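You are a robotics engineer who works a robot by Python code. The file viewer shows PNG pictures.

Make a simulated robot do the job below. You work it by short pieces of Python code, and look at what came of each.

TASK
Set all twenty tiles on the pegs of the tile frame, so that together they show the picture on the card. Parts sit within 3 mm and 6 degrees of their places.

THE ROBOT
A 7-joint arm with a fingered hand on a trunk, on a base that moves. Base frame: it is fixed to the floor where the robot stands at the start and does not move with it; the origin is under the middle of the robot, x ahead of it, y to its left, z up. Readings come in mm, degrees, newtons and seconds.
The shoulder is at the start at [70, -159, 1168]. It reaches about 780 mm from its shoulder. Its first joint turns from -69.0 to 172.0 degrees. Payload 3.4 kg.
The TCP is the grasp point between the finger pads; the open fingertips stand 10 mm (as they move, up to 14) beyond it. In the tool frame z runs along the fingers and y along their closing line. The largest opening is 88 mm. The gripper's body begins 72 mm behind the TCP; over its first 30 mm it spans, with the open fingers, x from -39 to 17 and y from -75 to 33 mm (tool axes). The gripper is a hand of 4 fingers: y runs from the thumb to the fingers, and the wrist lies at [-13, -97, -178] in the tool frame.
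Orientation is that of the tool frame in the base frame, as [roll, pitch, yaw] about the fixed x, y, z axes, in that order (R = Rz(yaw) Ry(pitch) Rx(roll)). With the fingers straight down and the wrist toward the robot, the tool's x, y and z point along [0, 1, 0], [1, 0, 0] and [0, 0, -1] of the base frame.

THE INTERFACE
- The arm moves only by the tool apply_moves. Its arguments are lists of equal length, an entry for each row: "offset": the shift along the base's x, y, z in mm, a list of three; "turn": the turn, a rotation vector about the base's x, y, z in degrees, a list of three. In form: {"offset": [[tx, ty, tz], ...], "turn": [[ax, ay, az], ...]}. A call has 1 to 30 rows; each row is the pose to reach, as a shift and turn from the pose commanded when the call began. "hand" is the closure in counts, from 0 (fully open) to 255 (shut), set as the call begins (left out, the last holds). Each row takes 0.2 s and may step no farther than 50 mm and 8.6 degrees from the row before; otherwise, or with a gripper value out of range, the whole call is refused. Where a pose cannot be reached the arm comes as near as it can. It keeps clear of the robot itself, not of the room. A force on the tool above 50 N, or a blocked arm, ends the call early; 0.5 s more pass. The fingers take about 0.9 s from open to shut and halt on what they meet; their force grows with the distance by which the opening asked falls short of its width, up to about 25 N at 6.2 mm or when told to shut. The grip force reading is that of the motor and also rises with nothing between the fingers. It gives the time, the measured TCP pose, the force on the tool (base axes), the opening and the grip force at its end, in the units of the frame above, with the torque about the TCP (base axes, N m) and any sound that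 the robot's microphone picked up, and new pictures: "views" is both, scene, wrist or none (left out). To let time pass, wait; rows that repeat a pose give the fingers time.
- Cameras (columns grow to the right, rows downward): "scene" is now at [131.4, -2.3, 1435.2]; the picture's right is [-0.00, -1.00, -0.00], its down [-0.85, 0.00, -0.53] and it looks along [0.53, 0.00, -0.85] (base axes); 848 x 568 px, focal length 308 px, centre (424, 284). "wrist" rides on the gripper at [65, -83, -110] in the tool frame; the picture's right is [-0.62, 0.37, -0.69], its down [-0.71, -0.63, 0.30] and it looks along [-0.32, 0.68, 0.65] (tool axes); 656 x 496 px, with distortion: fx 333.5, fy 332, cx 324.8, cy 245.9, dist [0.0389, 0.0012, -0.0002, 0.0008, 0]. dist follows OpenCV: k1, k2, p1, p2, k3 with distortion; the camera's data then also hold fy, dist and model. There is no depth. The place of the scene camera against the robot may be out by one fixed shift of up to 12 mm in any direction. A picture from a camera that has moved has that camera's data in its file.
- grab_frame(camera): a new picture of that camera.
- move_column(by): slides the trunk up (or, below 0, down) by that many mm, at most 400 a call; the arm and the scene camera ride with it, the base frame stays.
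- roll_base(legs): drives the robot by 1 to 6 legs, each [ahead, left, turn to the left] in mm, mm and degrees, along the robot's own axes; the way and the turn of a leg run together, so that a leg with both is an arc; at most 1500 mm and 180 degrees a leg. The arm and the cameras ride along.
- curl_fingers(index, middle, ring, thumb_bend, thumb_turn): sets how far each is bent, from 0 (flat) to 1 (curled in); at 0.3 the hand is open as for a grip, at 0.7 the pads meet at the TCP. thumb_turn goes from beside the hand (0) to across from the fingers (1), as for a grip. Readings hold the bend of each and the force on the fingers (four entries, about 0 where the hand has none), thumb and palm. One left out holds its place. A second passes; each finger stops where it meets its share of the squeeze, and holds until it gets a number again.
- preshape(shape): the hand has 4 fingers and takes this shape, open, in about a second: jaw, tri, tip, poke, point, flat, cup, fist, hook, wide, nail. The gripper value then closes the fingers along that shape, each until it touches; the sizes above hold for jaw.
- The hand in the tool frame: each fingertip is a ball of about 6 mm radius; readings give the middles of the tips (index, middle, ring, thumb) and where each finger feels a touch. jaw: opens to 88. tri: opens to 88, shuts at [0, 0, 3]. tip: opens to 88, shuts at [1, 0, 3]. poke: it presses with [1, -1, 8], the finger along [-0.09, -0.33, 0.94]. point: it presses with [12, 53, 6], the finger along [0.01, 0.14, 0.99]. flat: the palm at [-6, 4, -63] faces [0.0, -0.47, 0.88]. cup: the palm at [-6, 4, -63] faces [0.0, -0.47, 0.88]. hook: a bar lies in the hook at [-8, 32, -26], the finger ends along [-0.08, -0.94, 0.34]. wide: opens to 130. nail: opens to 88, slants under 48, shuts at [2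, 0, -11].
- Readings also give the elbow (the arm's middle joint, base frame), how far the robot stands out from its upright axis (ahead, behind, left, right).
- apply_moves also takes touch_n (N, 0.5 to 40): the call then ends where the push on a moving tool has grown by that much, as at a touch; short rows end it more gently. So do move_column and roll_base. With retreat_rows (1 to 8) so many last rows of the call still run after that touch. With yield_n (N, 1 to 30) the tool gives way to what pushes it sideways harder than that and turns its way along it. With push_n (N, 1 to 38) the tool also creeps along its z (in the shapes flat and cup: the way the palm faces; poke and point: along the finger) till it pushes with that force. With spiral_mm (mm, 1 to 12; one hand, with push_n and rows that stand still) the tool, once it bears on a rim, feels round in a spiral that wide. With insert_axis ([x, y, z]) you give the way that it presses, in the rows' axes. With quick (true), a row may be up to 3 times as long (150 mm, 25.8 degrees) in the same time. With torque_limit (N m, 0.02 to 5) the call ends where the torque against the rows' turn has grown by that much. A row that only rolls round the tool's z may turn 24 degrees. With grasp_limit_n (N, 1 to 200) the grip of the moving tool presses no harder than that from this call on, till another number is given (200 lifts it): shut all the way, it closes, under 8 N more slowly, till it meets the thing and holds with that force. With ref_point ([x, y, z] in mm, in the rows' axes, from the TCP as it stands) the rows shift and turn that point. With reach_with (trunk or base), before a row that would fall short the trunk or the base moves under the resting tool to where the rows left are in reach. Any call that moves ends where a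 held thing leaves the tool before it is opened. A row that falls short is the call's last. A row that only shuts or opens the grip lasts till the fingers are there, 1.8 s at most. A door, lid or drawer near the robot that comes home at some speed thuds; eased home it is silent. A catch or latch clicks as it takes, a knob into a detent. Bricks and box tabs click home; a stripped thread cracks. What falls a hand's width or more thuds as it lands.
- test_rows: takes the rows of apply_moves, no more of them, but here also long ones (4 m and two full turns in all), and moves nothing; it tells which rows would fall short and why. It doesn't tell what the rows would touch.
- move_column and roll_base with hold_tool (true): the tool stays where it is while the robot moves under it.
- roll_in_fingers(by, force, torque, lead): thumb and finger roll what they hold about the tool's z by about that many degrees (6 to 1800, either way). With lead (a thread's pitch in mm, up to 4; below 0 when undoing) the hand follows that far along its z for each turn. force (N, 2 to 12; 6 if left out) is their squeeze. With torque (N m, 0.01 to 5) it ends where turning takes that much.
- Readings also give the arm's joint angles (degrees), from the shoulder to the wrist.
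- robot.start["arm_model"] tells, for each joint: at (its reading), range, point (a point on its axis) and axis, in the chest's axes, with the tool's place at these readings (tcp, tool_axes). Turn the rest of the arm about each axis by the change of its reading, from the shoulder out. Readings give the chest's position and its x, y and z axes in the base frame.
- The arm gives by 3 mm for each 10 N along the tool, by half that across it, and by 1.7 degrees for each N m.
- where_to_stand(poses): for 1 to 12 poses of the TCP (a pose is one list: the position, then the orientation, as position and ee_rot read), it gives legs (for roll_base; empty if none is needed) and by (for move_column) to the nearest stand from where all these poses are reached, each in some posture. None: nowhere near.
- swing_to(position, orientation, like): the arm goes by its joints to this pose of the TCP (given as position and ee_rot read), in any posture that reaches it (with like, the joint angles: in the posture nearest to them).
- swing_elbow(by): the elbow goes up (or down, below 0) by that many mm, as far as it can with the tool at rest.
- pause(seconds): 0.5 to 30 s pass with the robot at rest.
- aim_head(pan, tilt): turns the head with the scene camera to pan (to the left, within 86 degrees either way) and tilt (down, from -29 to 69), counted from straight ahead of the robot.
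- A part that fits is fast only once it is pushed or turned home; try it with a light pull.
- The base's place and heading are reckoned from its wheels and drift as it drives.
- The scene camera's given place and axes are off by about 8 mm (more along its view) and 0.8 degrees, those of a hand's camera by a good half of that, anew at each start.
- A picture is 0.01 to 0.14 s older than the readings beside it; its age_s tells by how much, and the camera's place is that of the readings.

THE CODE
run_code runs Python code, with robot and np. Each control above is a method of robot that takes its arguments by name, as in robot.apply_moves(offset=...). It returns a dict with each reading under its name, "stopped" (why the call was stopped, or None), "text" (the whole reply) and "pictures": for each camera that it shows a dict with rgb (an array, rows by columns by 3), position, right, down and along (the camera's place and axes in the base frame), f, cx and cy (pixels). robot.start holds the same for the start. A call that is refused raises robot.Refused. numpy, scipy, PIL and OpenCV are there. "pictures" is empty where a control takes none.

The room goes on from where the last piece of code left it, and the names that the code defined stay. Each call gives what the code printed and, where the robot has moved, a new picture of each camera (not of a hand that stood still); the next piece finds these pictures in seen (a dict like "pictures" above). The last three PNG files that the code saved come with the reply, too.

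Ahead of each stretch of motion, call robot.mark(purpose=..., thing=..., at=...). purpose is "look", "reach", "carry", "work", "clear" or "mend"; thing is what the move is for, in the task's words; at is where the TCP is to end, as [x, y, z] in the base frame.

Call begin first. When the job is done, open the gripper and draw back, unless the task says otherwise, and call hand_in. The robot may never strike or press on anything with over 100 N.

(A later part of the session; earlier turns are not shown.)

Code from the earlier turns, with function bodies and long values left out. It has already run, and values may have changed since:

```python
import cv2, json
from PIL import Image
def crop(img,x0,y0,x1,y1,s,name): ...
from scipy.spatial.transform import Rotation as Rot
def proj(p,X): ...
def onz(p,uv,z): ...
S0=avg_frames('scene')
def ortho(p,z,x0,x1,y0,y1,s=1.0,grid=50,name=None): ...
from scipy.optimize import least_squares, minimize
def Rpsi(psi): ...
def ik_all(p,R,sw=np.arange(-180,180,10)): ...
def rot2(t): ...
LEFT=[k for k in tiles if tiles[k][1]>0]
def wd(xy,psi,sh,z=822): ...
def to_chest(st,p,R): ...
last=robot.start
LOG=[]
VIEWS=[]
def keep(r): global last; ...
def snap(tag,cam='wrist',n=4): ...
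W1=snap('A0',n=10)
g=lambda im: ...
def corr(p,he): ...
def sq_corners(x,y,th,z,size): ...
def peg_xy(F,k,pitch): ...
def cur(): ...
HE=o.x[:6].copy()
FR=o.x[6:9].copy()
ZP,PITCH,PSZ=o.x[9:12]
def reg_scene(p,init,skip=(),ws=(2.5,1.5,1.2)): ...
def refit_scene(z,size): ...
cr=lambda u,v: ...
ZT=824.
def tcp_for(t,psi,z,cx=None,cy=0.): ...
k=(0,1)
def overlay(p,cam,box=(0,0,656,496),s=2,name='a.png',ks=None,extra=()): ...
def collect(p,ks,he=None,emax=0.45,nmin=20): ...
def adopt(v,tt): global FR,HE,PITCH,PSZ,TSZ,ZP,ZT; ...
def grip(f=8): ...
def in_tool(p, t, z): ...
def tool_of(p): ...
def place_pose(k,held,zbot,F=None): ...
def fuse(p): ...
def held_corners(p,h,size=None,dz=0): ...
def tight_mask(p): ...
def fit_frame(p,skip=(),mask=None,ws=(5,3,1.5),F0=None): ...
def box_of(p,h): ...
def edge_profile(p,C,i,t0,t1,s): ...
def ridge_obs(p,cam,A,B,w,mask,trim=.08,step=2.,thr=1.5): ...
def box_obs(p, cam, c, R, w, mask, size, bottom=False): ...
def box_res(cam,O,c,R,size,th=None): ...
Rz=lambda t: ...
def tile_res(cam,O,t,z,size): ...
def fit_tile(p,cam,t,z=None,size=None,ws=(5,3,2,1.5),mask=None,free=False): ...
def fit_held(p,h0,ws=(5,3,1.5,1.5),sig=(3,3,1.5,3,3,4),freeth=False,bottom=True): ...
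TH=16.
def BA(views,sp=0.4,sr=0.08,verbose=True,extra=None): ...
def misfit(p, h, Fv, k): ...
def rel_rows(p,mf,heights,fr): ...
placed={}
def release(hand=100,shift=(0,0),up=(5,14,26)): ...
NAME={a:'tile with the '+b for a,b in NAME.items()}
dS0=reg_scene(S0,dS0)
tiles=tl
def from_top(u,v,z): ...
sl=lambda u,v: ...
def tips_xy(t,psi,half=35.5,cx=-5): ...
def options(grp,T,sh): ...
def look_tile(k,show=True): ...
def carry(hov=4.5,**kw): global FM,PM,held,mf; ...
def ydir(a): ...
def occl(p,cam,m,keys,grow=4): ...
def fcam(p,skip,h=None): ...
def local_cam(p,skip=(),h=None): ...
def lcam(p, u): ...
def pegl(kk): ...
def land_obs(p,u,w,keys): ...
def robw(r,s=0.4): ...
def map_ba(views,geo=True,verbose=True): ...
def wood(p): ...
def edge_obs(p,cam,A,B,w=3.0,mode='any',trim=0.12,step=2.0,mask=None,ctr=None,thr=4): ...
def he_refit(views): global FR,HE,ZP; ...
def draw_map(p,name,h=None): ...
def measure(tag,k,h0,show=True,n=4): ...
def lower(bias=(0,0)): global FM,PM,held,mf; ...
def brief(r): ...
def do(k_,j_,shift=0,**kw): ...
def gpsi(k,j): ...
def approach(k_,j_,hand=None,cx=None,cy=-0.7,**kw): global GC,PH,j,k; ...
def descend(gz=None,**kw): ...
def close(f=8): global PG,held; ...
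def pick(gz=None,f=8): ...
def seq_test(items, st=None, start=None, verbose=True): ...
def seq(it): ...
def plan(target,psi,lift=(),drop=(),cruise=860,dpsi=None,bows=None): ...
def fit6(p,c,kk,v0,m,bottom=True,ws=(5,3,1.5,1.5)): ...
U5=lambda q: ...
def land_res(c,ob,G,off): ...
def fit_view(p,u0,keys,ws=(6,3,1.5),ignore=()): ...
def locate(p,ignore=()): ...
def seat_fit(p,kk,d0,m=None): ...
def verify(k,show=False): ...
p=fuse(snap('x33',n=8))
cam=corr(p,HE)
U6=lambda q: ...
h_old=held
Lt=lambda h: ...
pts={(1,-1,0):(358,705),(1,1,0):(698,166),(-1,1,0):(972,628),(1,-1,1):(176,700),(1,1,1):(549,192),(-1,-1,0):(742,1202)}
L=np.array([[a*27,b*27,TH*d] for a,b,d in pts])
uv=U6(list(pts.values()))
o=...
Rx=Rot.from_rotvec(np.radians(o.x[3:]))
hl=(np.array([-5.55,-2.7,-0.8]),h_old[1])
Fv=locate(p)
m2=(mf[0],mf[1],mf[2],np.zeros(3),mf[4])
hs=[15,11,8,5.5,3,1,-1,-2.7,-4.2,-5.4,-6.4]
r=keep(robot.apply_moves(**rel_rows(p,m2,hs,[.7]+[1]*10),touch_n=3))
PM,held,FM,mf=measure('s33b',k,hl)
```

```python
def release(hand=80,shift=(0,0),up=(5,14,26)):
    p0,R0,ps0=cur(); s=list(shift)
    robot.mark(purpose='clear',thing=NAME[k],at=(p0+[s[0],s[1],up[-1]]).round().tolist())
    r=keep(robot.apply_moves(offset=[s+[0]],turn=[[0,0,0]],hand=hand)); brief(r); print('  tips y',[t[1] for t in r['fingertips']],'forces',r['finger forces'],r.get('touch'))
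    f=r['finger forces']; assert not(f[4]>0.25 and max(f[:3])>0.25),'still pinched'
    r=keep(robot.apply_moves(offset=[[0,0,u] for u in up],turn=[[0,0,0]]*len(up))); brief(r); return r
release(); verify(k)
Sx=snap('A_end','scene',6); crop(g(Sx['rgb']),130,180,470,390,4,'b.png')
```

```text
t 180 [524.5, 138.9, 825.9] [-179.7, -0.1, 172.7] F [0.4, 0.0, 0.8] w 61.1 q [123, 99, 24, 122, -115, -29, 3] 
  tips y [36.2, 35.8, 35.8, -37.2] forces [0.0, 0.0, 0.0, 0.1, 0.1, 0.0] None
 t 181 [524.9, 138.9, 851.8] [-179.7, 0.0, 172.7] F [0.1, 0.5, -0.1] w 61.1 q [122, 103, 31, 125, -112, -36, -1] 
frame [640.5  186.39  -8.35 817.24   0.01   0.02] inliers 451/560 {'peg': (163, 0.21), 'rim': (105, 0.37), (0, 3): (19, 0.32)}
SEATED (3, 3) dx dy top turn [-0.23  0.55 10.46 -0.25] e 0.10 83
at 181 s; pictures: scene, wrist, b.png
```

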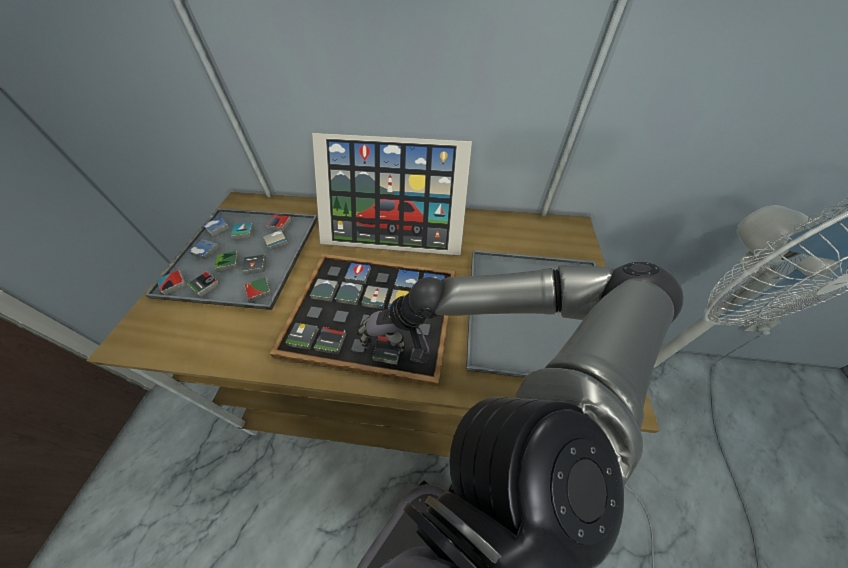

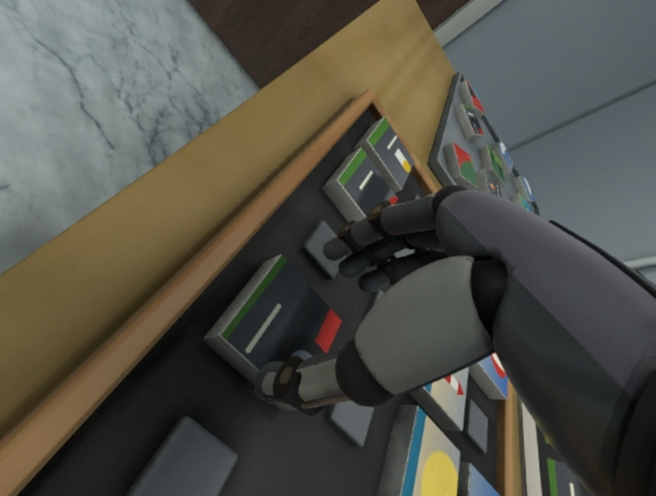

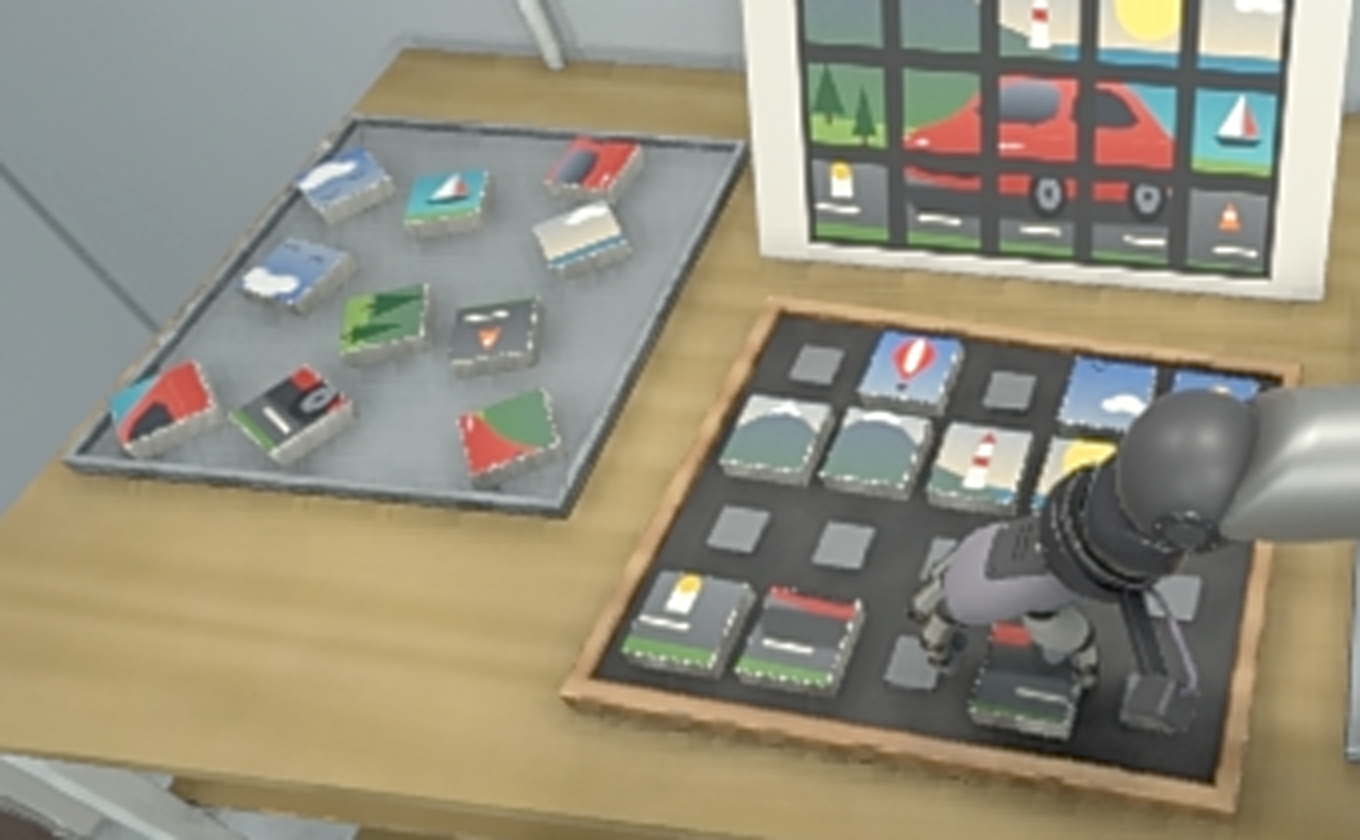

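```python
dS0=reg_scene(S0,dS0); S0c=corr(S0,dS0); tl=refit_scene(ZT,53.4)
V={p['tag']:p for p in VIEWS if p['cam']=='wrist'}; V['A0']=W1
for kk in LEFT:
    obs=[]
    for t in('A0','A6','A7','A9','m12','v12','m11','v11'):
        p=V[t]; cam=corr(p,HE); v,O,e=fit_tile(p,cam,tl[kk],ws=(3,2,1.5))
        if v is not None and e<.25 and sum((O[:,0]==i).sum()>=4 for i in range(4))>=3: obs.append(v[:3])
    print(kk,tl[kk].round(1),(np.median(obs,0)-tl[kk]).round(1) if obs else None,np.std(obs,0).round(1) if obs else None,len(obs)); tiles[kk]=tl[kk]
ZR=815.4
trayL=np.array([onz(S0c,sl(*q),ZR)[0,:2] for q in [(508,96),(1203,113),(922,712),(72,678)]]); print(trayL.round())
print('table front',onz(S0c,[(76,312),(300,325),(612,345)],804).round())
p=V['v31'] if 'v31' in V else None; print('from the wrist',onz(corr(p,HE),[(2,236),(230,84),(357,2)],804).round())
a=ortho(S0c,ZT,620,1040,400,800,2.4)
for kk in LEFT:
    C=sq_corners(*tiles[kk],ZT,54); cv2.polylines(a,[np.c_[(800-C[:,1])*2.4,(1040-C[:,0])*2.4].round().astype(np.int32)],True,(255,0,255),1,cv2.LINE_AA)
cv2.polylines(a,[np.c_[(800-trayL[:,1])*2.4,(1040-trayL[:,0])*2.4].round().astype(np.int32)],True,(0,255,255),1,cv2.LINE_AA)
Image.fromarray(g(a)).save('a.png'); crop(g(V['A6']['rgb']),260,0,510,230,5,'b.png')
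options(LEFT,trayL,np.array([335,490,1080]))
```

```text
scene reg [  3.98 -10.68   3.41   0.42   0.27   0.95   0.02] 241 0.13
(0, 0) [938.1 715.9  45.8] [-1.2 -3.2  2. ] [1.3 1.6 1. ] 4
(2, 4) [919.2 624.8  13.4] [-1.2 -2.7 -0.4] [2.2 2.8 0.3] 5
(2, 2) [959.6 524.9  79.7] [-2.2 -3.6  2. ] [0. 0. 0.] 1
(1, 4) [880.5 508.4  33. ] [-0.3 -1.1  1.1] [1.5 2.1 0.3] 4
(0, 2) [837.9 705.7 163.2] [-2.7 -5.9  1.5] [1.3 2.3 0.9] 5
(2, 0) [792.1 617.3 -70.5] [-1.7 -3.6 -0.9] [1.2 2.4 0.6] 7
(3, 4) [ 782.3  535.2 -169.6] [-0.9 -1.5  3.7] [1.  1.6 0.4] 8
(2, 3) [712.4 734.2 130.4] [-2.4 -8.5  0.6] [0.4 1.7 0.4] 4
(3, 2) [709.6 644.4 -34.2] [-1.5 -4.9 -0.9] [1.  2.5 0.2] 7
(2, 1) [695.  492.3 -59.6] [-0.1 -1.1  0.1] [0.6 1.4 0.2] 8
[[1016.  743.]
 [ 995.  420.]
 [ 649.  447.]
 [ 673.  771.]]
table front [[ 487.  800.  804.]
 [ 443.  272.  804.]
 [ 381. -412.  804.]]
from the wrist [[441. 239. 804.]
 [453. 392. 804.]
 [482. 676. 804.]]
(0, 0) [938. 716.  46.]
    j 0 psi   46 ->  -8 reach 570 384 rim [-6.  3. 12. 52.] {}
(2, 4) [919. 625.  13.]
    j 0 psi   13 ->  -8 reach 509 466 rim [ 52.  48.  44. 118.] {}
(2, 2) [960. 525.  80.]
    j 3 psi  -10 -> -98 reach 535 349 rim [-0.  1.  3. 71.] {}
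(1, 4) [881. 508.  33.]
    j 0 psi   33 ->  -8 reach 480 501 rim [91. 83. 75. 56.] {(2, 2): 4}
    j 3 psi  -57 -> -98 reach 498 479 rim [ 51.  43.  34. 104.] {}
(0, 2) [838. 706. 163.]
    j 3 psi   73 -> -98 reach 508 471 rim [ 9. 12. 15. 79.] {}
(2, 0) [792. 617. -70.]
    j 0 psi  -70 ->  -8 reach 472 266 rim [147. 135. 122. 103.] {}
    j 1 psi   20 ->  82 reach 388 399 rim [114. 127. 139.  90.] {}
    j 2 psi  110 -> 172 reach 509 431 rim [101. 103.  98. 134.] {}
    j 3 psi -160 -> -98 reach 576 311 rim [ 96.  90.  84. 127.] {}
(3, 4) [ 782.  535. -170.]
    j 0 psi -170 ->  -8 reach 551 438 rim [73. 85. 81. 96.] {}
    j 1 psi  -80 ->  82 reach 447 558 rim [ 60.  57.  53. 116.] {}
    j 2 psi   10 -> 172 reach 364 517 rim [111.  97.  84.  85.] {}
    j 3 psi  100 -> -98 reach 486 384 rim [102. 115. 129.  57.] {}
(2, 3) [712. 734. 130.]
    j 0 psi  130 ->  -8 reach 491 408 rim [  4.  -1. -11.  56.] {}
    j 1 psi -140 ->  82 reach 550 538 rim [18.  8. -2.  6.] {}
    j 2 psi  -50 -> 172 reach 442 521 rim [45. 55. 48. -1.] {}
    j 3 psi   40 -> -98 reach 365 385 rim [-5.  5. 15.  7.] {}
(3, 2) [710. 644. -34.]
    j 0 psi  -34 ->  -8 reach 358 317 rim [76. 69. 62. 12.] {}
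    j 1 psi   56 ->  82 reach 347 444 rim [49. 61. 73. 18.] {}
    j 2 psi  146 -> 172 reach 482 427 rim [ 4. 11. 18. 68.] {}
    j 3 psi -124 -> -98 reach 490 293 rim [31. 19.  7. 62.] {}
(2, 1) [695. 492. -60.]
    j 0 psi  -60 ->  -8 reach 321 305 rim [19. 11.  3. 20.] {}
    j 1 psi   30 ->  82 reach 300 440 rim [60. 60. 48.  4.] {}
    j 2 psi  120 -> 172 reach 434 453 rim [ 8. 20. 31. 11.] {}
    j 3 psi -150 -> -98 reach 449 324 rim [13.  5. -3. 59.] {}
at 181 s; pictures: a.png, b.png
```

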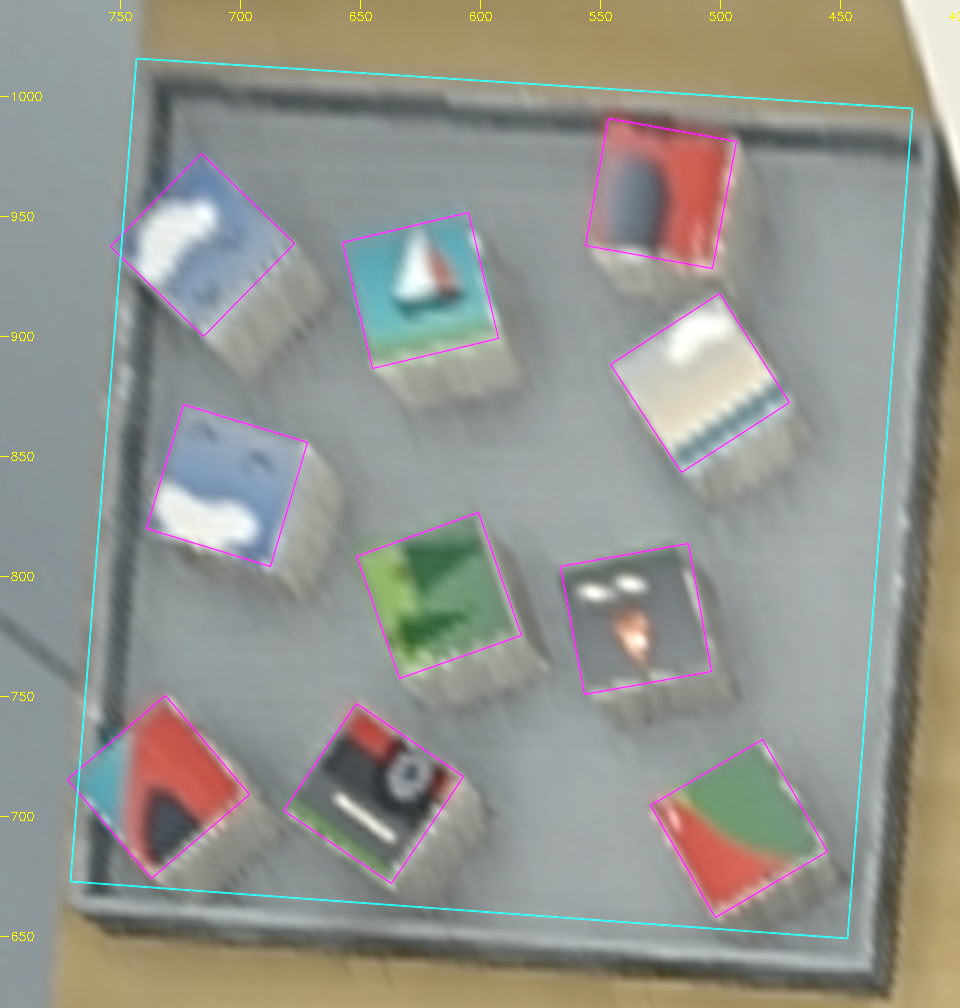

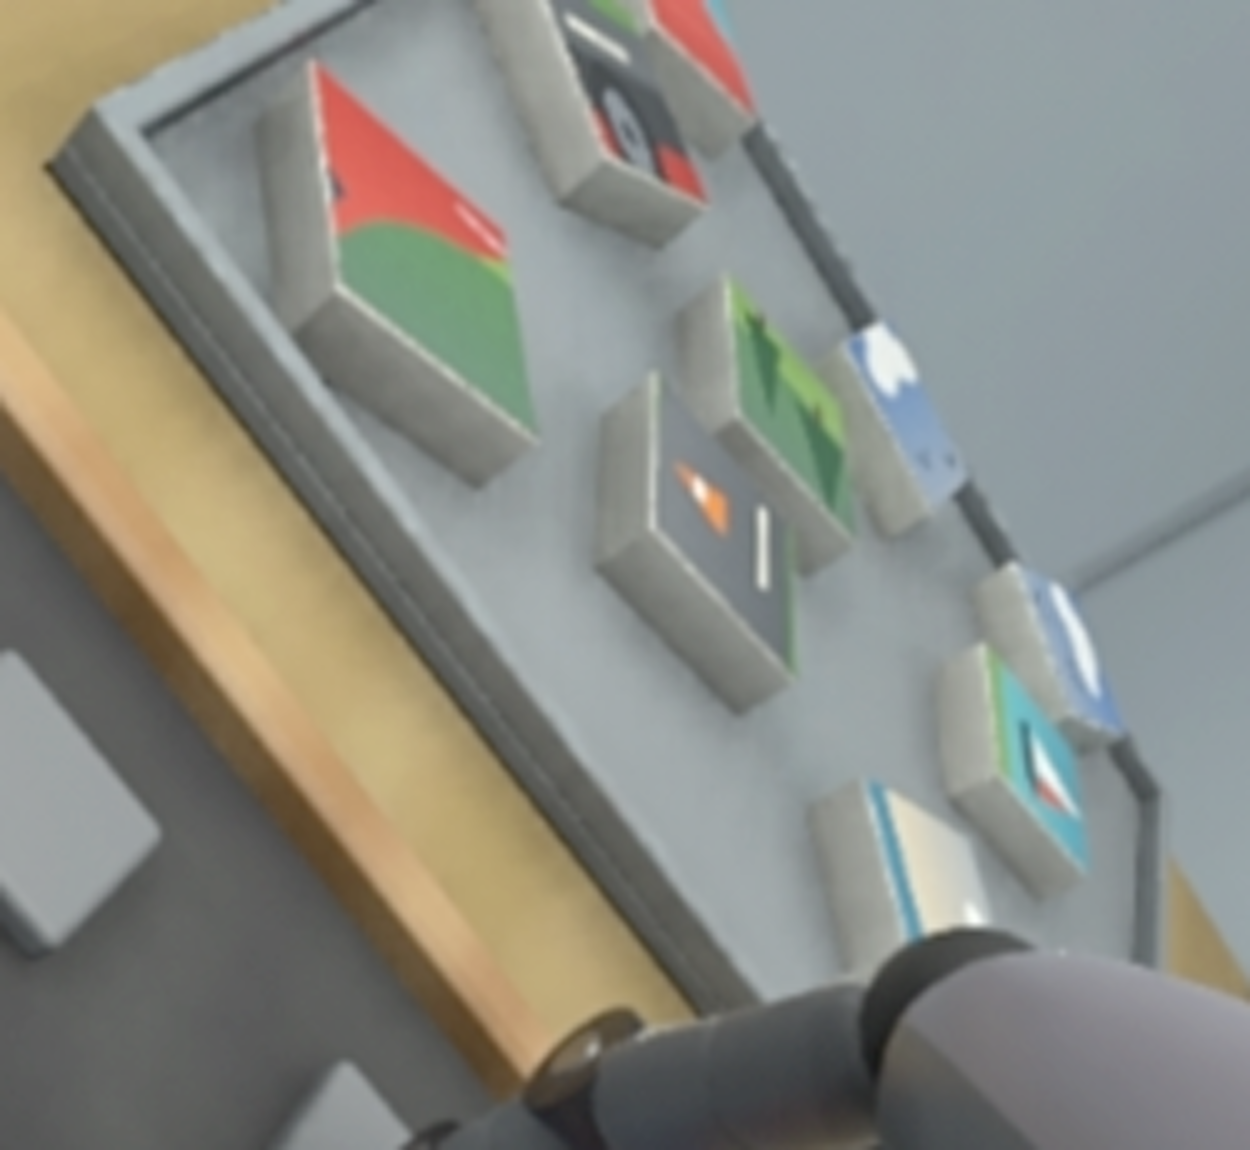

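```python
for kk in LEFT: tiles[kk]=tl[kk]+np.r_[-1.3,-(tl[kk][1]-450)*0.02,0]
crop(g(S0['rgb']),90,300,620,520,3,'a.png'); crop(g(Sx['rgb']),90,350,520,568,3,'b.png'); crop(g(V['h33']['rgb']),150,0,450,220,4,'c.png')
print(onz(S0c,[(517,405),(247,387)],0).round())
for z in(0,50,100,150): print(z,onz(S0c,[(519,402),(238,382)],z).round().tolist())
for z in(100,200,300): print(z,onz(S0c,[(424,455),(363,510),(490,510),(378,459),(473,459)],z)[:,:2].round().tolist())
```

```text
[[ 416. -413.    0.]
 [ 518.  806.    0.]]
0 [[429.0, -424.0, 0.0], [541.0, 854.0, 0.0]]
50 [[419.0, -409.0, 50.0], [527.0, 824.0, 50.0]]
100 [[409.0, -395.0, 100.0], [514.0, 794.0, 100.0]]
150 [[399.0, -380.0, 150.0], [500.0, 764.0, 150.0]]
100 [[224.0, 1.0], [59.0, 218.0], [51.0, -227.0], [214.0, 175.0], [208.0, -184.0]]
200 [[218.0, 0.0], [65.0, 201.0], [58.0, -211.0], [209.0, 161.0], [203.0, -171.0]]
300 [[212.0, -0.0], [71.0, 184.0], [65.0, -194.0], [203.0, 148.0], [198.0, -157.0]]
at 181 s; pictures: a.png, b.png, c.png
```

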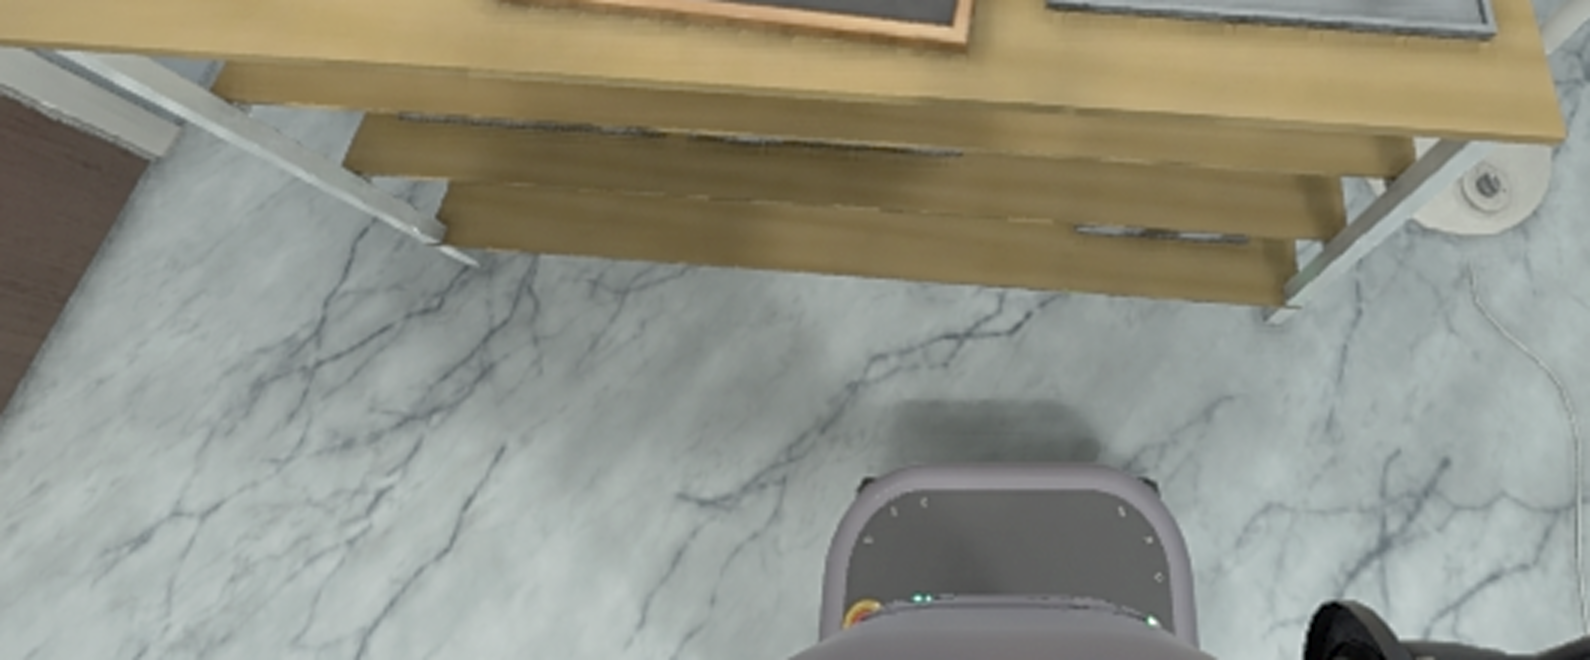

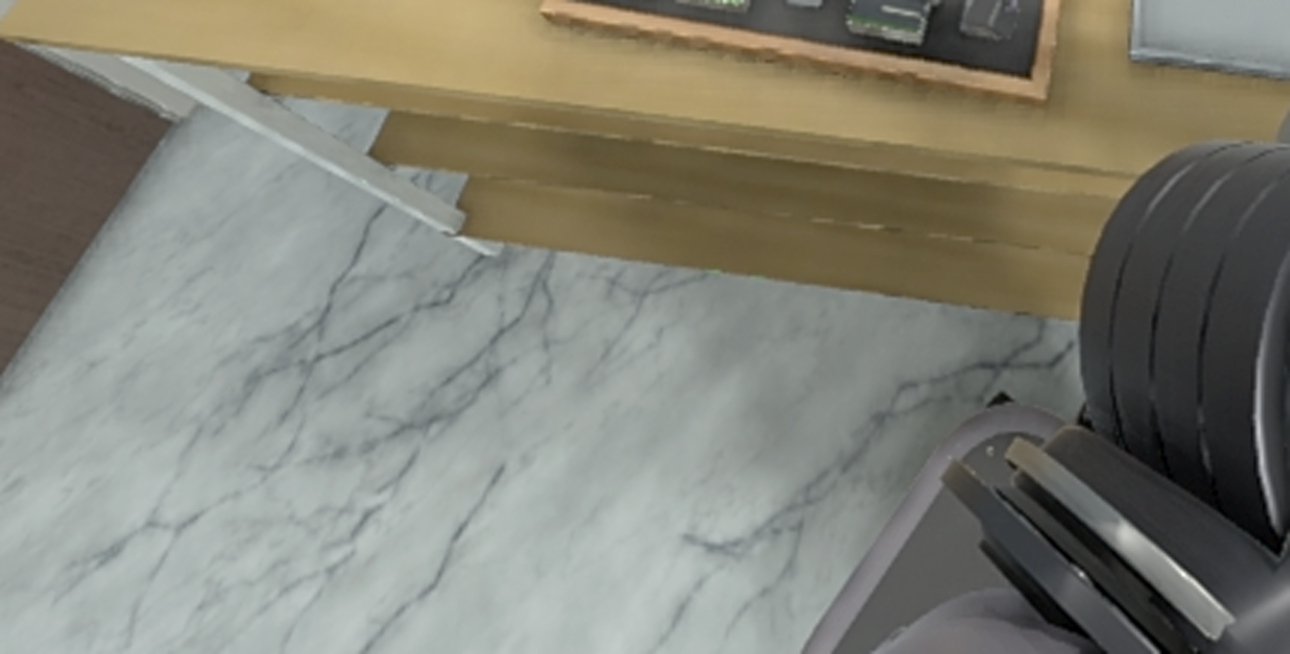

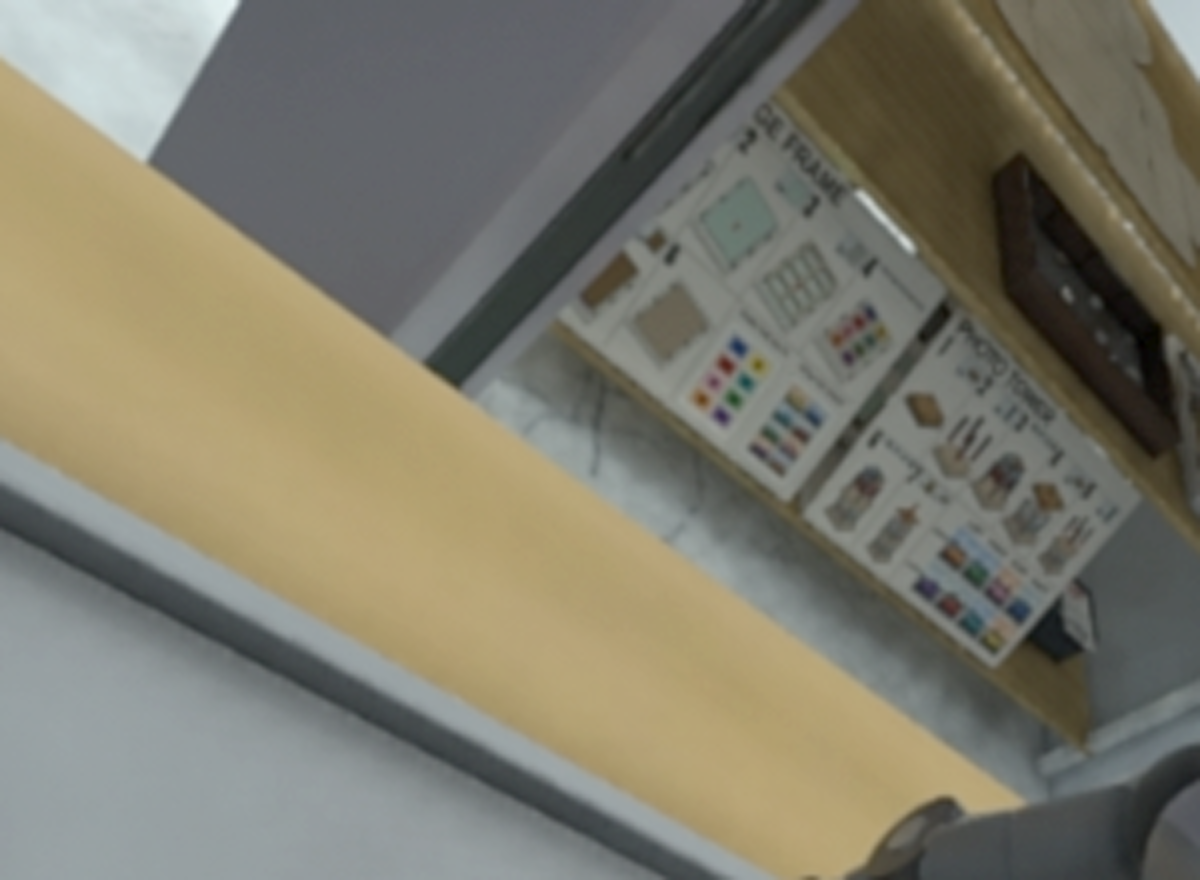

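```python
def shelf_x(y): return 405+(y+390)*0.0872
def stand_at(y,h,z,margin=35):
    a=np.radians(h); ext=max(208*np.cos(a)+182*np.sin(a),108*np.cos(a)+101*np.sin(a)+110); cy=y+208*np.sin(a)-182*np.cos(a)
    return np.array([shelf_x(cy)-margin-ext,y,h,z])
def ride(st):
    bx,by,bh=last['robot x, y, heading']; p0,R0,ps0=cur()
    return np.r_[st[:2]+rot2(st[2]-bh)@(p0[:2]-[bx,by]),p0[2]-last['chest position'][2]+st[3]],ps0+st[2]-bh
planB=[((3,2),0),((2,2),3),((2,3),3),((2,4),0),((1,4),3),((3,4),3),((0,2),3),((0,0),0),((2,1),1),((2,0),1)]
def sB(it,st):
    s=seq_test(it,st,ride(st)); return s if s=='ok' else (s[s.index(']')+1:][:90] if ']' in s else s)
for y,h,z in((560,53.4,1100),(590,40,1080),(500,65,1100)):
    st=stand_at(y,h,z); sh=np.r_[st[:2]+rot2(h)@[70,-157.],z]; print(st.round(),'shoulder',sh.round())
    for i in range(len(planB)):
        kk,jj=planB[i]; print('  ',planB[i],'d %.0f %.0f'%(wd(tiles[kk][:2],gpsi(kk,jj),sh),wd(peg_xy(FR,kk,68),FR[2]+90*jj,sh)),sB(planB[i:i+1],st),'|',sB(planB[i:i+2],st))
```

```text
[ 188.  560.   53. 1100.] shoulder [ 356.  523. 1100.]
   ((3, 2), 0) d 327 346 row 7, 8 (row 7: joint 2, 5 at its end (1 is at the shoulder); short by 18.0 mm and 1.0 de | row 7, 8, 9, 13, 14, 15 (row 7: joint 2, 5 at its end (1 is at the shoulder); short by 18.
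   ((2, 2), 3) d 515 359 ok | ok
   ((2, 3), 3) d 335 400 ok | ok
   ((2, 4), 0) d 486 494 ok | row 12 (row 12: joint 2, 3 at its end (1 is at the shoulder); short by 7.0 mm and 1.0 degr
   ((1, 4), 3) d 475 493 ok | ok
   ((3, 4), 3) d 473 408 ok | row 12, 13 (row 12: joint 2, 3 at its end (1 is at the shoulder); short by 36.0 mm and 8.0
   ((0, 2), 3) d 483 474 ok | ok
   ((0, 0), 0) d 544 389 ok | ok
   ((2, 1), 1) d 294 457 ok | ok
   ((2, 0), 1) d 365 412 ok | ok
[ 179.  590.   40. 1080.] shoulder [ 333.  515. 1080.]
   ((3, 2), 0) d 344 340 row 8 (row 8: joint 2 at its end (1 is at the shoulder); short by 107.0 mm and 4.0 degrees | row 8, 9, 12, 13, 14, 15, 16 (row 8: joint 2 at its end (1 is at the shoulder); short by 1
   ((2, 2), 3) d 534 365 ok | ok
   ((2, 3), 3) d 352 404 ok | ok
   ((2, 4), 0) d 505 489 ok | row 12, 13 (row 12: joint 2, 3 at its end (1 is at the shoulder); short by 114.0 mm and 10
   ((1, 4), 3) d 494 498 ok | ok
   ((3, 4), 3) d 490 406 ok | ok
   ((0, 2), 3) d 502 485 ok | ok
   ((0, 0), 0) d 564 398 ok | ok
   ((2, 1), 1) d 306 460 ok | ok
   ((2, 0), 1) d 383 417 ok | ok
[ 204.  500.   65. 1100.] shoulder [ 376.  497. 1100.]
   ((3, 2), 0) d 324 318 row 7, 8 (row 7: joint 2, 5 at its end (1 is at the shoulder); short by 83.0 mm and 4.0 de | row 7, 8, 9, 10 (row 7: joint 2, 5 at its end (1 is at the shoulder); short by 83.0 mm and
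   ((2, 2), 3) d 496 328 ok | ok
   ((2, 3), 3) d 328 368 ok | row 15, 16 (row 15: joint 2 at its end (1 is at the shoulder); short by 141.0 mm and 5.0 d
   ((2, 4), 0) d 470 464 row 7, 8 (row 7: joint 2, 5 at its end (1 is at the shoulder); short by 139.0 mm and 5.0 d | row 7, 8, 9, 10 (row 7: joint 2, 5 at its end (1 is at the shoulder); short by 139.0 mm an
   ((1, 4), 3) d 459 461 ok | row 10, 11, 12 (row 10: joint 2, 5 at its end (1 is at the shoulder); short by 96.0 mm and
   ((3, 4), 3) d 449 377 ok | ok
   ((0, 2), 3) d 468 443 ok | ok
   ((0, 0), 0) d 530 359 ok | row 9, 10, 11, 13, 14, 15, 16 (row 9: joint 2, 5 at its end (1 is at the shoulder); short 
   ((2, 1), 1) d 268 425 row 5, 6, 7, 8 (row 5: joint 2, 5 at its end (1 is at the shoulder); short by 35.0 mm and  | row 5, 6, 7, 8, 9 (row 5: joint 2, 5 at its end (1 is at the shoulder); short by 35.0 mm a
   ((2, 0), 1) d 350 380 ok | ok
at 181 s; pictures: scene, wrist
```

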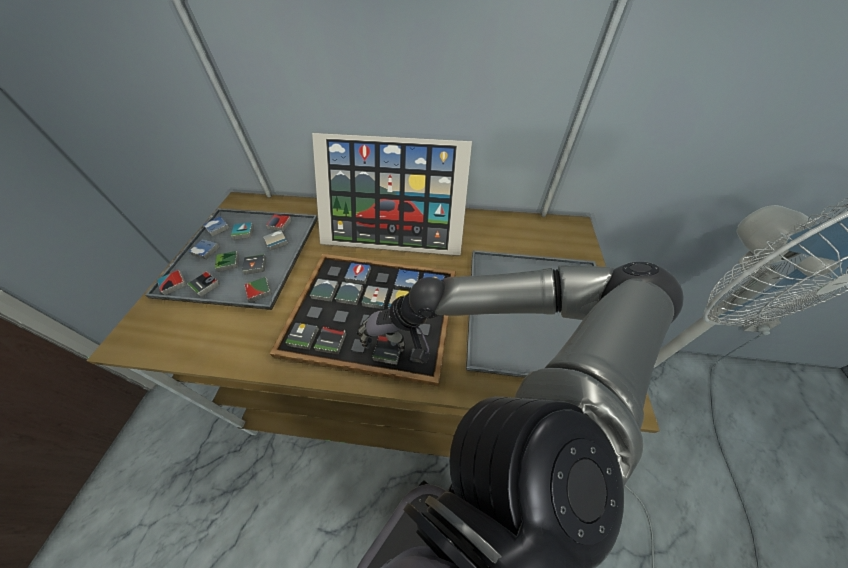

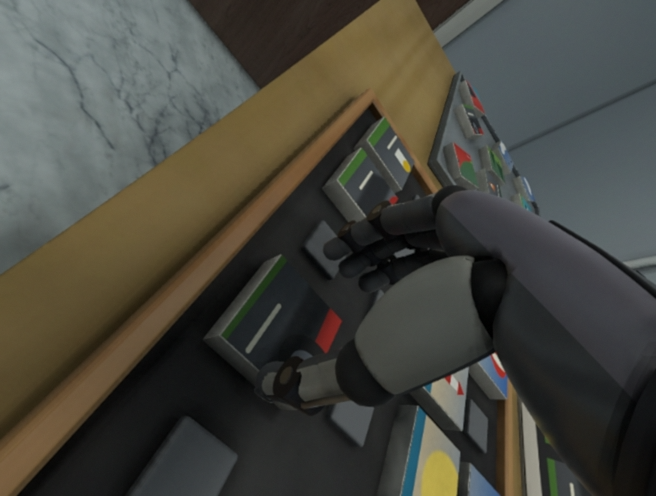

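```python
st=stand_at(560,53.4,1100)
for it in ([((3,2),2,146,174)],[((3,2),2,-214,-186)],[((3,2),2,146,174),((2,1),1),((2,0),1)],[((2,1),1),((3,2),2,146,174),((2,0),1)],[((2,1),1),((2,0),1),((3,2),2,146,174)],[((2,1),1),((2,0),1),((3,2),0)],[((2,2),3),((3,2),0)],[((2,2),3),((3,2),2,-214,-186)],[((2,0),1),((0,0),0),((2,2),3)],[((2,2),3),((2,3),3),((2,4),0)],[((2,4),0),((0,0),0)],[((2,4),0),((0,2),3)],[((2,4),0),((3,4),3)],[((2,4),0),((3,4),2)],[((0,2),3),((1,4),3),((3,4),3)]):
    print(it,sB(it,st))
```

```text
[((3, 2), 2, 146, 174)] row 8 (row 8: joint 2, 7 at its end (1 is at the shoulder); short by 20.0 mm and 1.0 degre
[((3, 2), 2, -214, -186)] row 4 (row 4: joint 6, 7 at its end (1 is at the shoulder); short by 22.0 mm and 15.0 degr
[((3, 2), 2, 146, 174), ((2, 1), 1), ((2, 0), 1)] row 8 (row 8: joint 2, 7 at its end (1 is at the shoulder); short by 20.0 mm and 1.0 degre
[((2, 1), 1), ((3, 2), 2, 146, 174), ((2, 0), 1)] row 16 (row 16: joint 2, 7 at its end (1 is at the shoulder); short by 19.0 mm and 1.0 deg
[((2, 1), 1), ((2, 0), 1), ((3, 2), 2, 146, 174)] row 24 (row 24: joint 2, 7 at its end (1 is at the shoulder); short by 20.0 mm and 1.0 deg
[((2, 1), 1), ((2, 0), 1), ((3, 2), 0)] ok
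[((2, 2), 3), ((3, 2), 0)] row 15, 16 (row 15: joint 2, 5 at its end (1 is at the shoulder); short by 18.0 mm and 1.0
[((2, 2), 3), ((3, 2), 2, -214, -186)] row 11, 12, 13, 14 (row 11: joint 2, 7 at its end (1 is at the shoulder); short by 30.0 mm
[((2, 0), 1), ((0, 0), 0), ((2, 2), 3)] ok
[((2, 2), 3), ((2, 3), 3), ((2, 4), 0)] ok
[((2, 4), 0), ((0, 0), 0)] row 12, 13 (row 12: joint 2, 3 at its end (1 is at the shoulder); short by 68.0 mm and 4.0
[((2, 4), 0), ((0, 2), 3)] row 12, 13 (row 12: joint 2, 3 at its end (1 is at the shoulder); short by 35.0 mm and 4.0
[((2, 4), 0), ((3, 4), 3)] ok
[((2, 4), 0), ((3, 4), 2)] ok
[((0, 2), 3), ((1, 4), 3), ((3, 4), 3)] ok
at 181 s; pictures: scene, wrist
```

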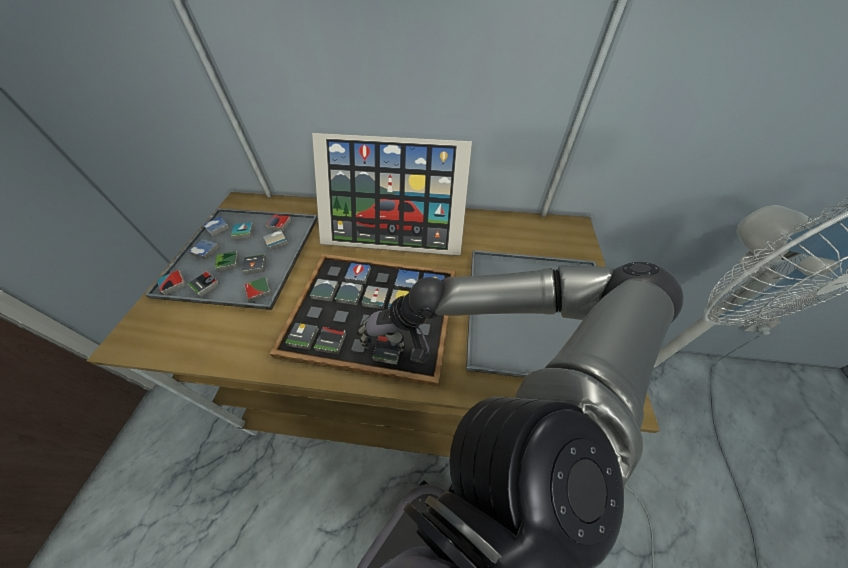

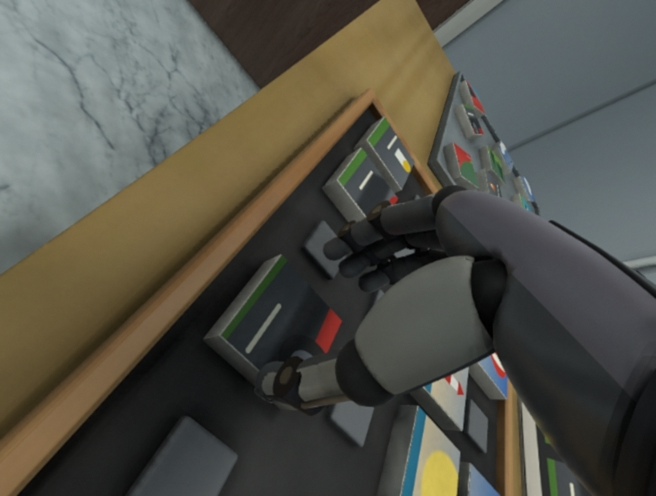

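```python
def swiv(st,xy,psi,z=830,mm=8):
    p,R=to_chest(st,np.r_[xy,z],Rpsi(psi)); S=ik_all(p,R,np.arange(-180,180,10)); out={}
    for a,q,m,e in S:
        if m>=mm and e[2]+st[3]>880: out.setdefault(('+' if q[5]>0 else '-')+('a' if q[1]<90 else 'b'),set()).add(int(a))
    def rng(s):
        s=sorted(s); o=[]; a=s[0]
        for x,y in zip(s,s[1:]+[999]):
            if y-x>10: o.append('%d..%d'%(a,x)); a=y
        return ','.join(o)
    return '  '.join(k_+':'+rng(v) for k_,v in sorted(out.items()))
for st in (stand_at(560,53.4,1100),stand_at(610,30,1080,28)):
    sh=np.r_[st[:2]+rot2(st[2])@[70,-157.],st[3]]; print(st.round(),sh.round())
    for kk,jj in planB:
        print(kk,jj,'%.0f'%wd(tiles[kk][:2],gpsi(kk,jj),sh),'pick ',swiv(st,tiles[kk][:2],gpsi(kk,jj))); print('             place',swiv(st,peg_xy(FR,kk,68),FR[2]+2+90*jj))
```

```text
[ 188.  560.   53. 1100.] [ 356.  523. 1100.]
(3, 2) 0 327 pick  +a:-30..90  -a:-30..90
             place +a:-90..-50,120..140  +b:-60..-20  -a:-90..-50,120..140  -b:-60..-20
(2, 2) 3 515 pick  +a:-120..-30,0..80  -a:-150..80
             place +a:-50..-50,-30..-20  +b:-50..-50,-30..20  -a:-140..-20  -b:-50..20
(2, 3) 3 335 pick  +a:-40..80  -a:-40..-10,30..80
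             place +a:-60..-50,-30..-30,120..150  +b:-50..-50,-30..20  -a:-150..-30  -b:-50..20
(2, 4) 0 486 pick  +a:-160..80  -a:-130..80
             place +a:-180..-80,130..170  +b:-70..0  -a:-180..-170,-110..-80,130..170  -b:-70..0
(1, 4) 3 475 pick  +a:-170..-50,-20..80  -a:-170..80
             place +a:-180..-130,-60..-50,120..170  +b:-50..-50,-20..60  -a:-180..-40  -b:-50..60
(3, 4) 3 473 pick  +a:-70..10,100..140  +b:-20..10,60..120  -a:-70..20,100..140  -b:-20..120
             place +a:-110..-50,130..150  +b:-60..0  -a:-150..-50  -b:-60..-30,-10..0
(0, 2) 3 483 pick  +a:-170..20,50..90  -a:-170..-170,-110..90
             place +a:-180..-50,-20..-10,110..170  +b:-20..130  -a:-180..-10,110..110,170..170  -b:-40..110
(0, 0) 0 544 pick  +a:-160..10,40..60  -a:-120..110
             place +a:-140..-20,120..120  +b:-40..60  -a:-120..-20,120..140  -b:-40..10,30..60
(2, 1) 1 294 pick  +a:-100..-10  +b:10..80  -a:-100..-10,120..130  -b:50..80
             place +a:-70..-40,120..120  +b:-50..0  -a:120..120  -b:-10..30
(2, 0) 1 365 pick  +a:-140..20  +b:60..120  -a:-120..-10  -b:60..120
             place +a:-70..-30,120..130  +b:-50..0  -a:120..130  -b:-10..30
[ 188.  610.   30. 1080.] [ 328.  509. 1080.]
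(3, 2) 0 351 pick  +a:-10..90  -a:-10..90
             place +a:-90..-30,130..130  +b:-50..-10  -a:-90..-30,120..130  -b:-50..-10
(2, 2) 3 540 pick  +a:-100..-60,10..120  -a:-150..120
             place +a:-40..0  +b:10..100  -a:-130..0  -b:10..100
(2, 3) 3 359 pick  +a:-20..110  -a:-20..0,30..110
             place +a:-40..-40,-20..-10,120..130  +b:-10..120  -a:-140..-10  -b:-10..110
(2, 4) 0 511 pick  +a:-140..-10,20..120  -a:-140..120
             place +a:-180..-30,120..170  +b:-50..20,50..80  -a:-180..-170,-110..-30,120..170  -b:-50..80
(1, 4) 3 500 pick  +a:-140..-60,-20..110  -a:-140..110
             place +a:-180..-50,-20..0,110..170  +b:-20..140  -a:-180..0,110..120  -b:-30..120
(3, 4) 3 495 pick  +a:-70..10,60..100  -a:-70..100
             place +a:-100..-20,120..140  +b:-50..50  -a:-140..-20,120..120  -b:-50..50
(0, 2) 3 509 pick  +a:-140..-110,-80..20,60..120  -a:-110..-110,-80..120
             place +a:-180..-50,-20..30,90..90,150..170  +b:-10..0,60..110  -a:-180..30,90..90,170..170  -b:-10..0,60..110
(0, 0) 0 570 pick  +a:-140..0,50..130  -a:-120..130
             place +a:-140..10,110..120  +b:10..120  -a:-120..10,110..140  -b:10..10,30..130
(2, 1) 1 310 pick  +a:-60..10,100..100  +b:40..100  -a:-60..0,100..110  -b:40..130
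             place +a:-70..-10,110..120  +b:-40..0,60..120  -a:-20..-10,110..120  -b:-20..120
(2, 0) 1 389 pick  +a:-40..100  -a:-40..0,20..100
             place +a:-70..0,110..130  +b:-10..0,60..130  -a:-20..0,110..130  -b:-10..130
at 181 s; pictures: none, as the robot has not moved
```

```python
for st in (stand_at(575,45,1110,30),stand_at(590,38,1100,28)):
    sh=np.r_[st[:2]+rot2(st[2])@[70,-157.],st[3]]; print(st.round(),sh.round(),'d00 %.0f'%wd(tiles[(0,0)][:2],gpsi((0,0),0),sh),'ride',ride(st))
    for it in ([((2,1),1),((2,0),1),((3,2),0)],[((2,1),1),((3,2),0),((2,0),1)],[((2,1),1),((3,2),0),((2,2),3)],[((2,0),1),((3,2),0),((2,2),3)],[((2,2),3),((2,3),3),((2,4),0)],[((2,3),3),((2,4),0),((3,4),3)],[((2,4),0),((3,4),3),((1,4),3)],[((1,4),3),((0,2),3),((0,0),0)]):
        print('  ',it,sB(it,st))
```

```text
[ 185.  575.   45. 1110.] [ 345.  513. 1110.] d00 557 ride (array([641.99035059, 647.61748824, 786.5       ]), np.float64(74.29999999999998))
   [((2, 1), 1), ((2, 0), 1), ((3, 2), 0)] row 24 (row 24: joint 2, 5 at its end (1 is at the shoulder); short by 110.0 mm and 4.0 de
   [((2, 1), 1), ((3, 2), 0), ((2, 0), 1)] row 16, 17 (row 16: joint 2, 5 at its end (1 is at the shoulder); short by 108.0 mm and 4.
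   [((2, 1), 1), ((3, 2), 0), ((2, 2), 3)] row 16, 17, 20, 21, 22, 23 (row 16: joint 2, 5 at its end (1 is at the shoulder); short by
   [((2, 0), 1), ((3, 2), 0), ((2, 2), 3)] row 16, 17, 20, 21, 22, 23 (row 16: joint 2, 5 at its end (1 is at the shoulder); short by
   [((2, 2), 3), ((2, 3), 3), ((2, 4), 0)] ok
   [((2, 3), 3), ((2, 4), 0), ((3, 4), 3)] ok
   [((2, 4), 0), ((3, 4), 3), ((1, 4), 3)] row 20, 21 (row 20: joint 2, 3 at its end (1 is at the shoulder); short by 108.0 mm and 8.
   [((1, 4), 3), ((0, 2), 3), ((0, 0), 0)] ok
[ 185.  590.   38. 1100.] [ 337.  509. 1100.] d00 564 ride (array([647.6141493 , 606.38059716, 776.5       ]), np.float64(67.29999999999998))
   [((2, 1), 1), ((2, 0), 1), ((3, 2), 0)] row 24 (row 24: joint 2, 5 at its end (1 is at the shoulder); short by 70.0 mm and 3.0 deg
   [((2, 1), 1), ((3, 2), 0), ((2, 0), 1)] row 16, 17 (row 16: joint 2, 5 at its end (1 is at the shoulder); short by 70.0 mm and 3.0
   [((2, 1), 1), ((3, 2), 0), ((2, 2), 3)] row 16, 17, 20, 21, 22, 23 (row 16: joint 2, 5 at its end (1 is at the shoulder); short by
   [((2, 0), 1), ((3, 2), 0), ((2, 2), 3)] row 16, 17, 20, 21, 22, 23 (row 16: joint 2, 5 at its end (1 is at the shoulder); short by
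   [((2, 2), 3), ((2, 3), 3), ((2, 4), 0)] ok
   [((2, 3), 3), ((2, 4), 0), ((3, 4), 3)] ok
   [((2, 4), 0), ((3, 4), 3), ((1, 4), 3)] ok
   [((1, 4), 3), ((0, 2), 3), ((0, 0), 0)] ok
at 181 s; pictures: scene, wrist
```

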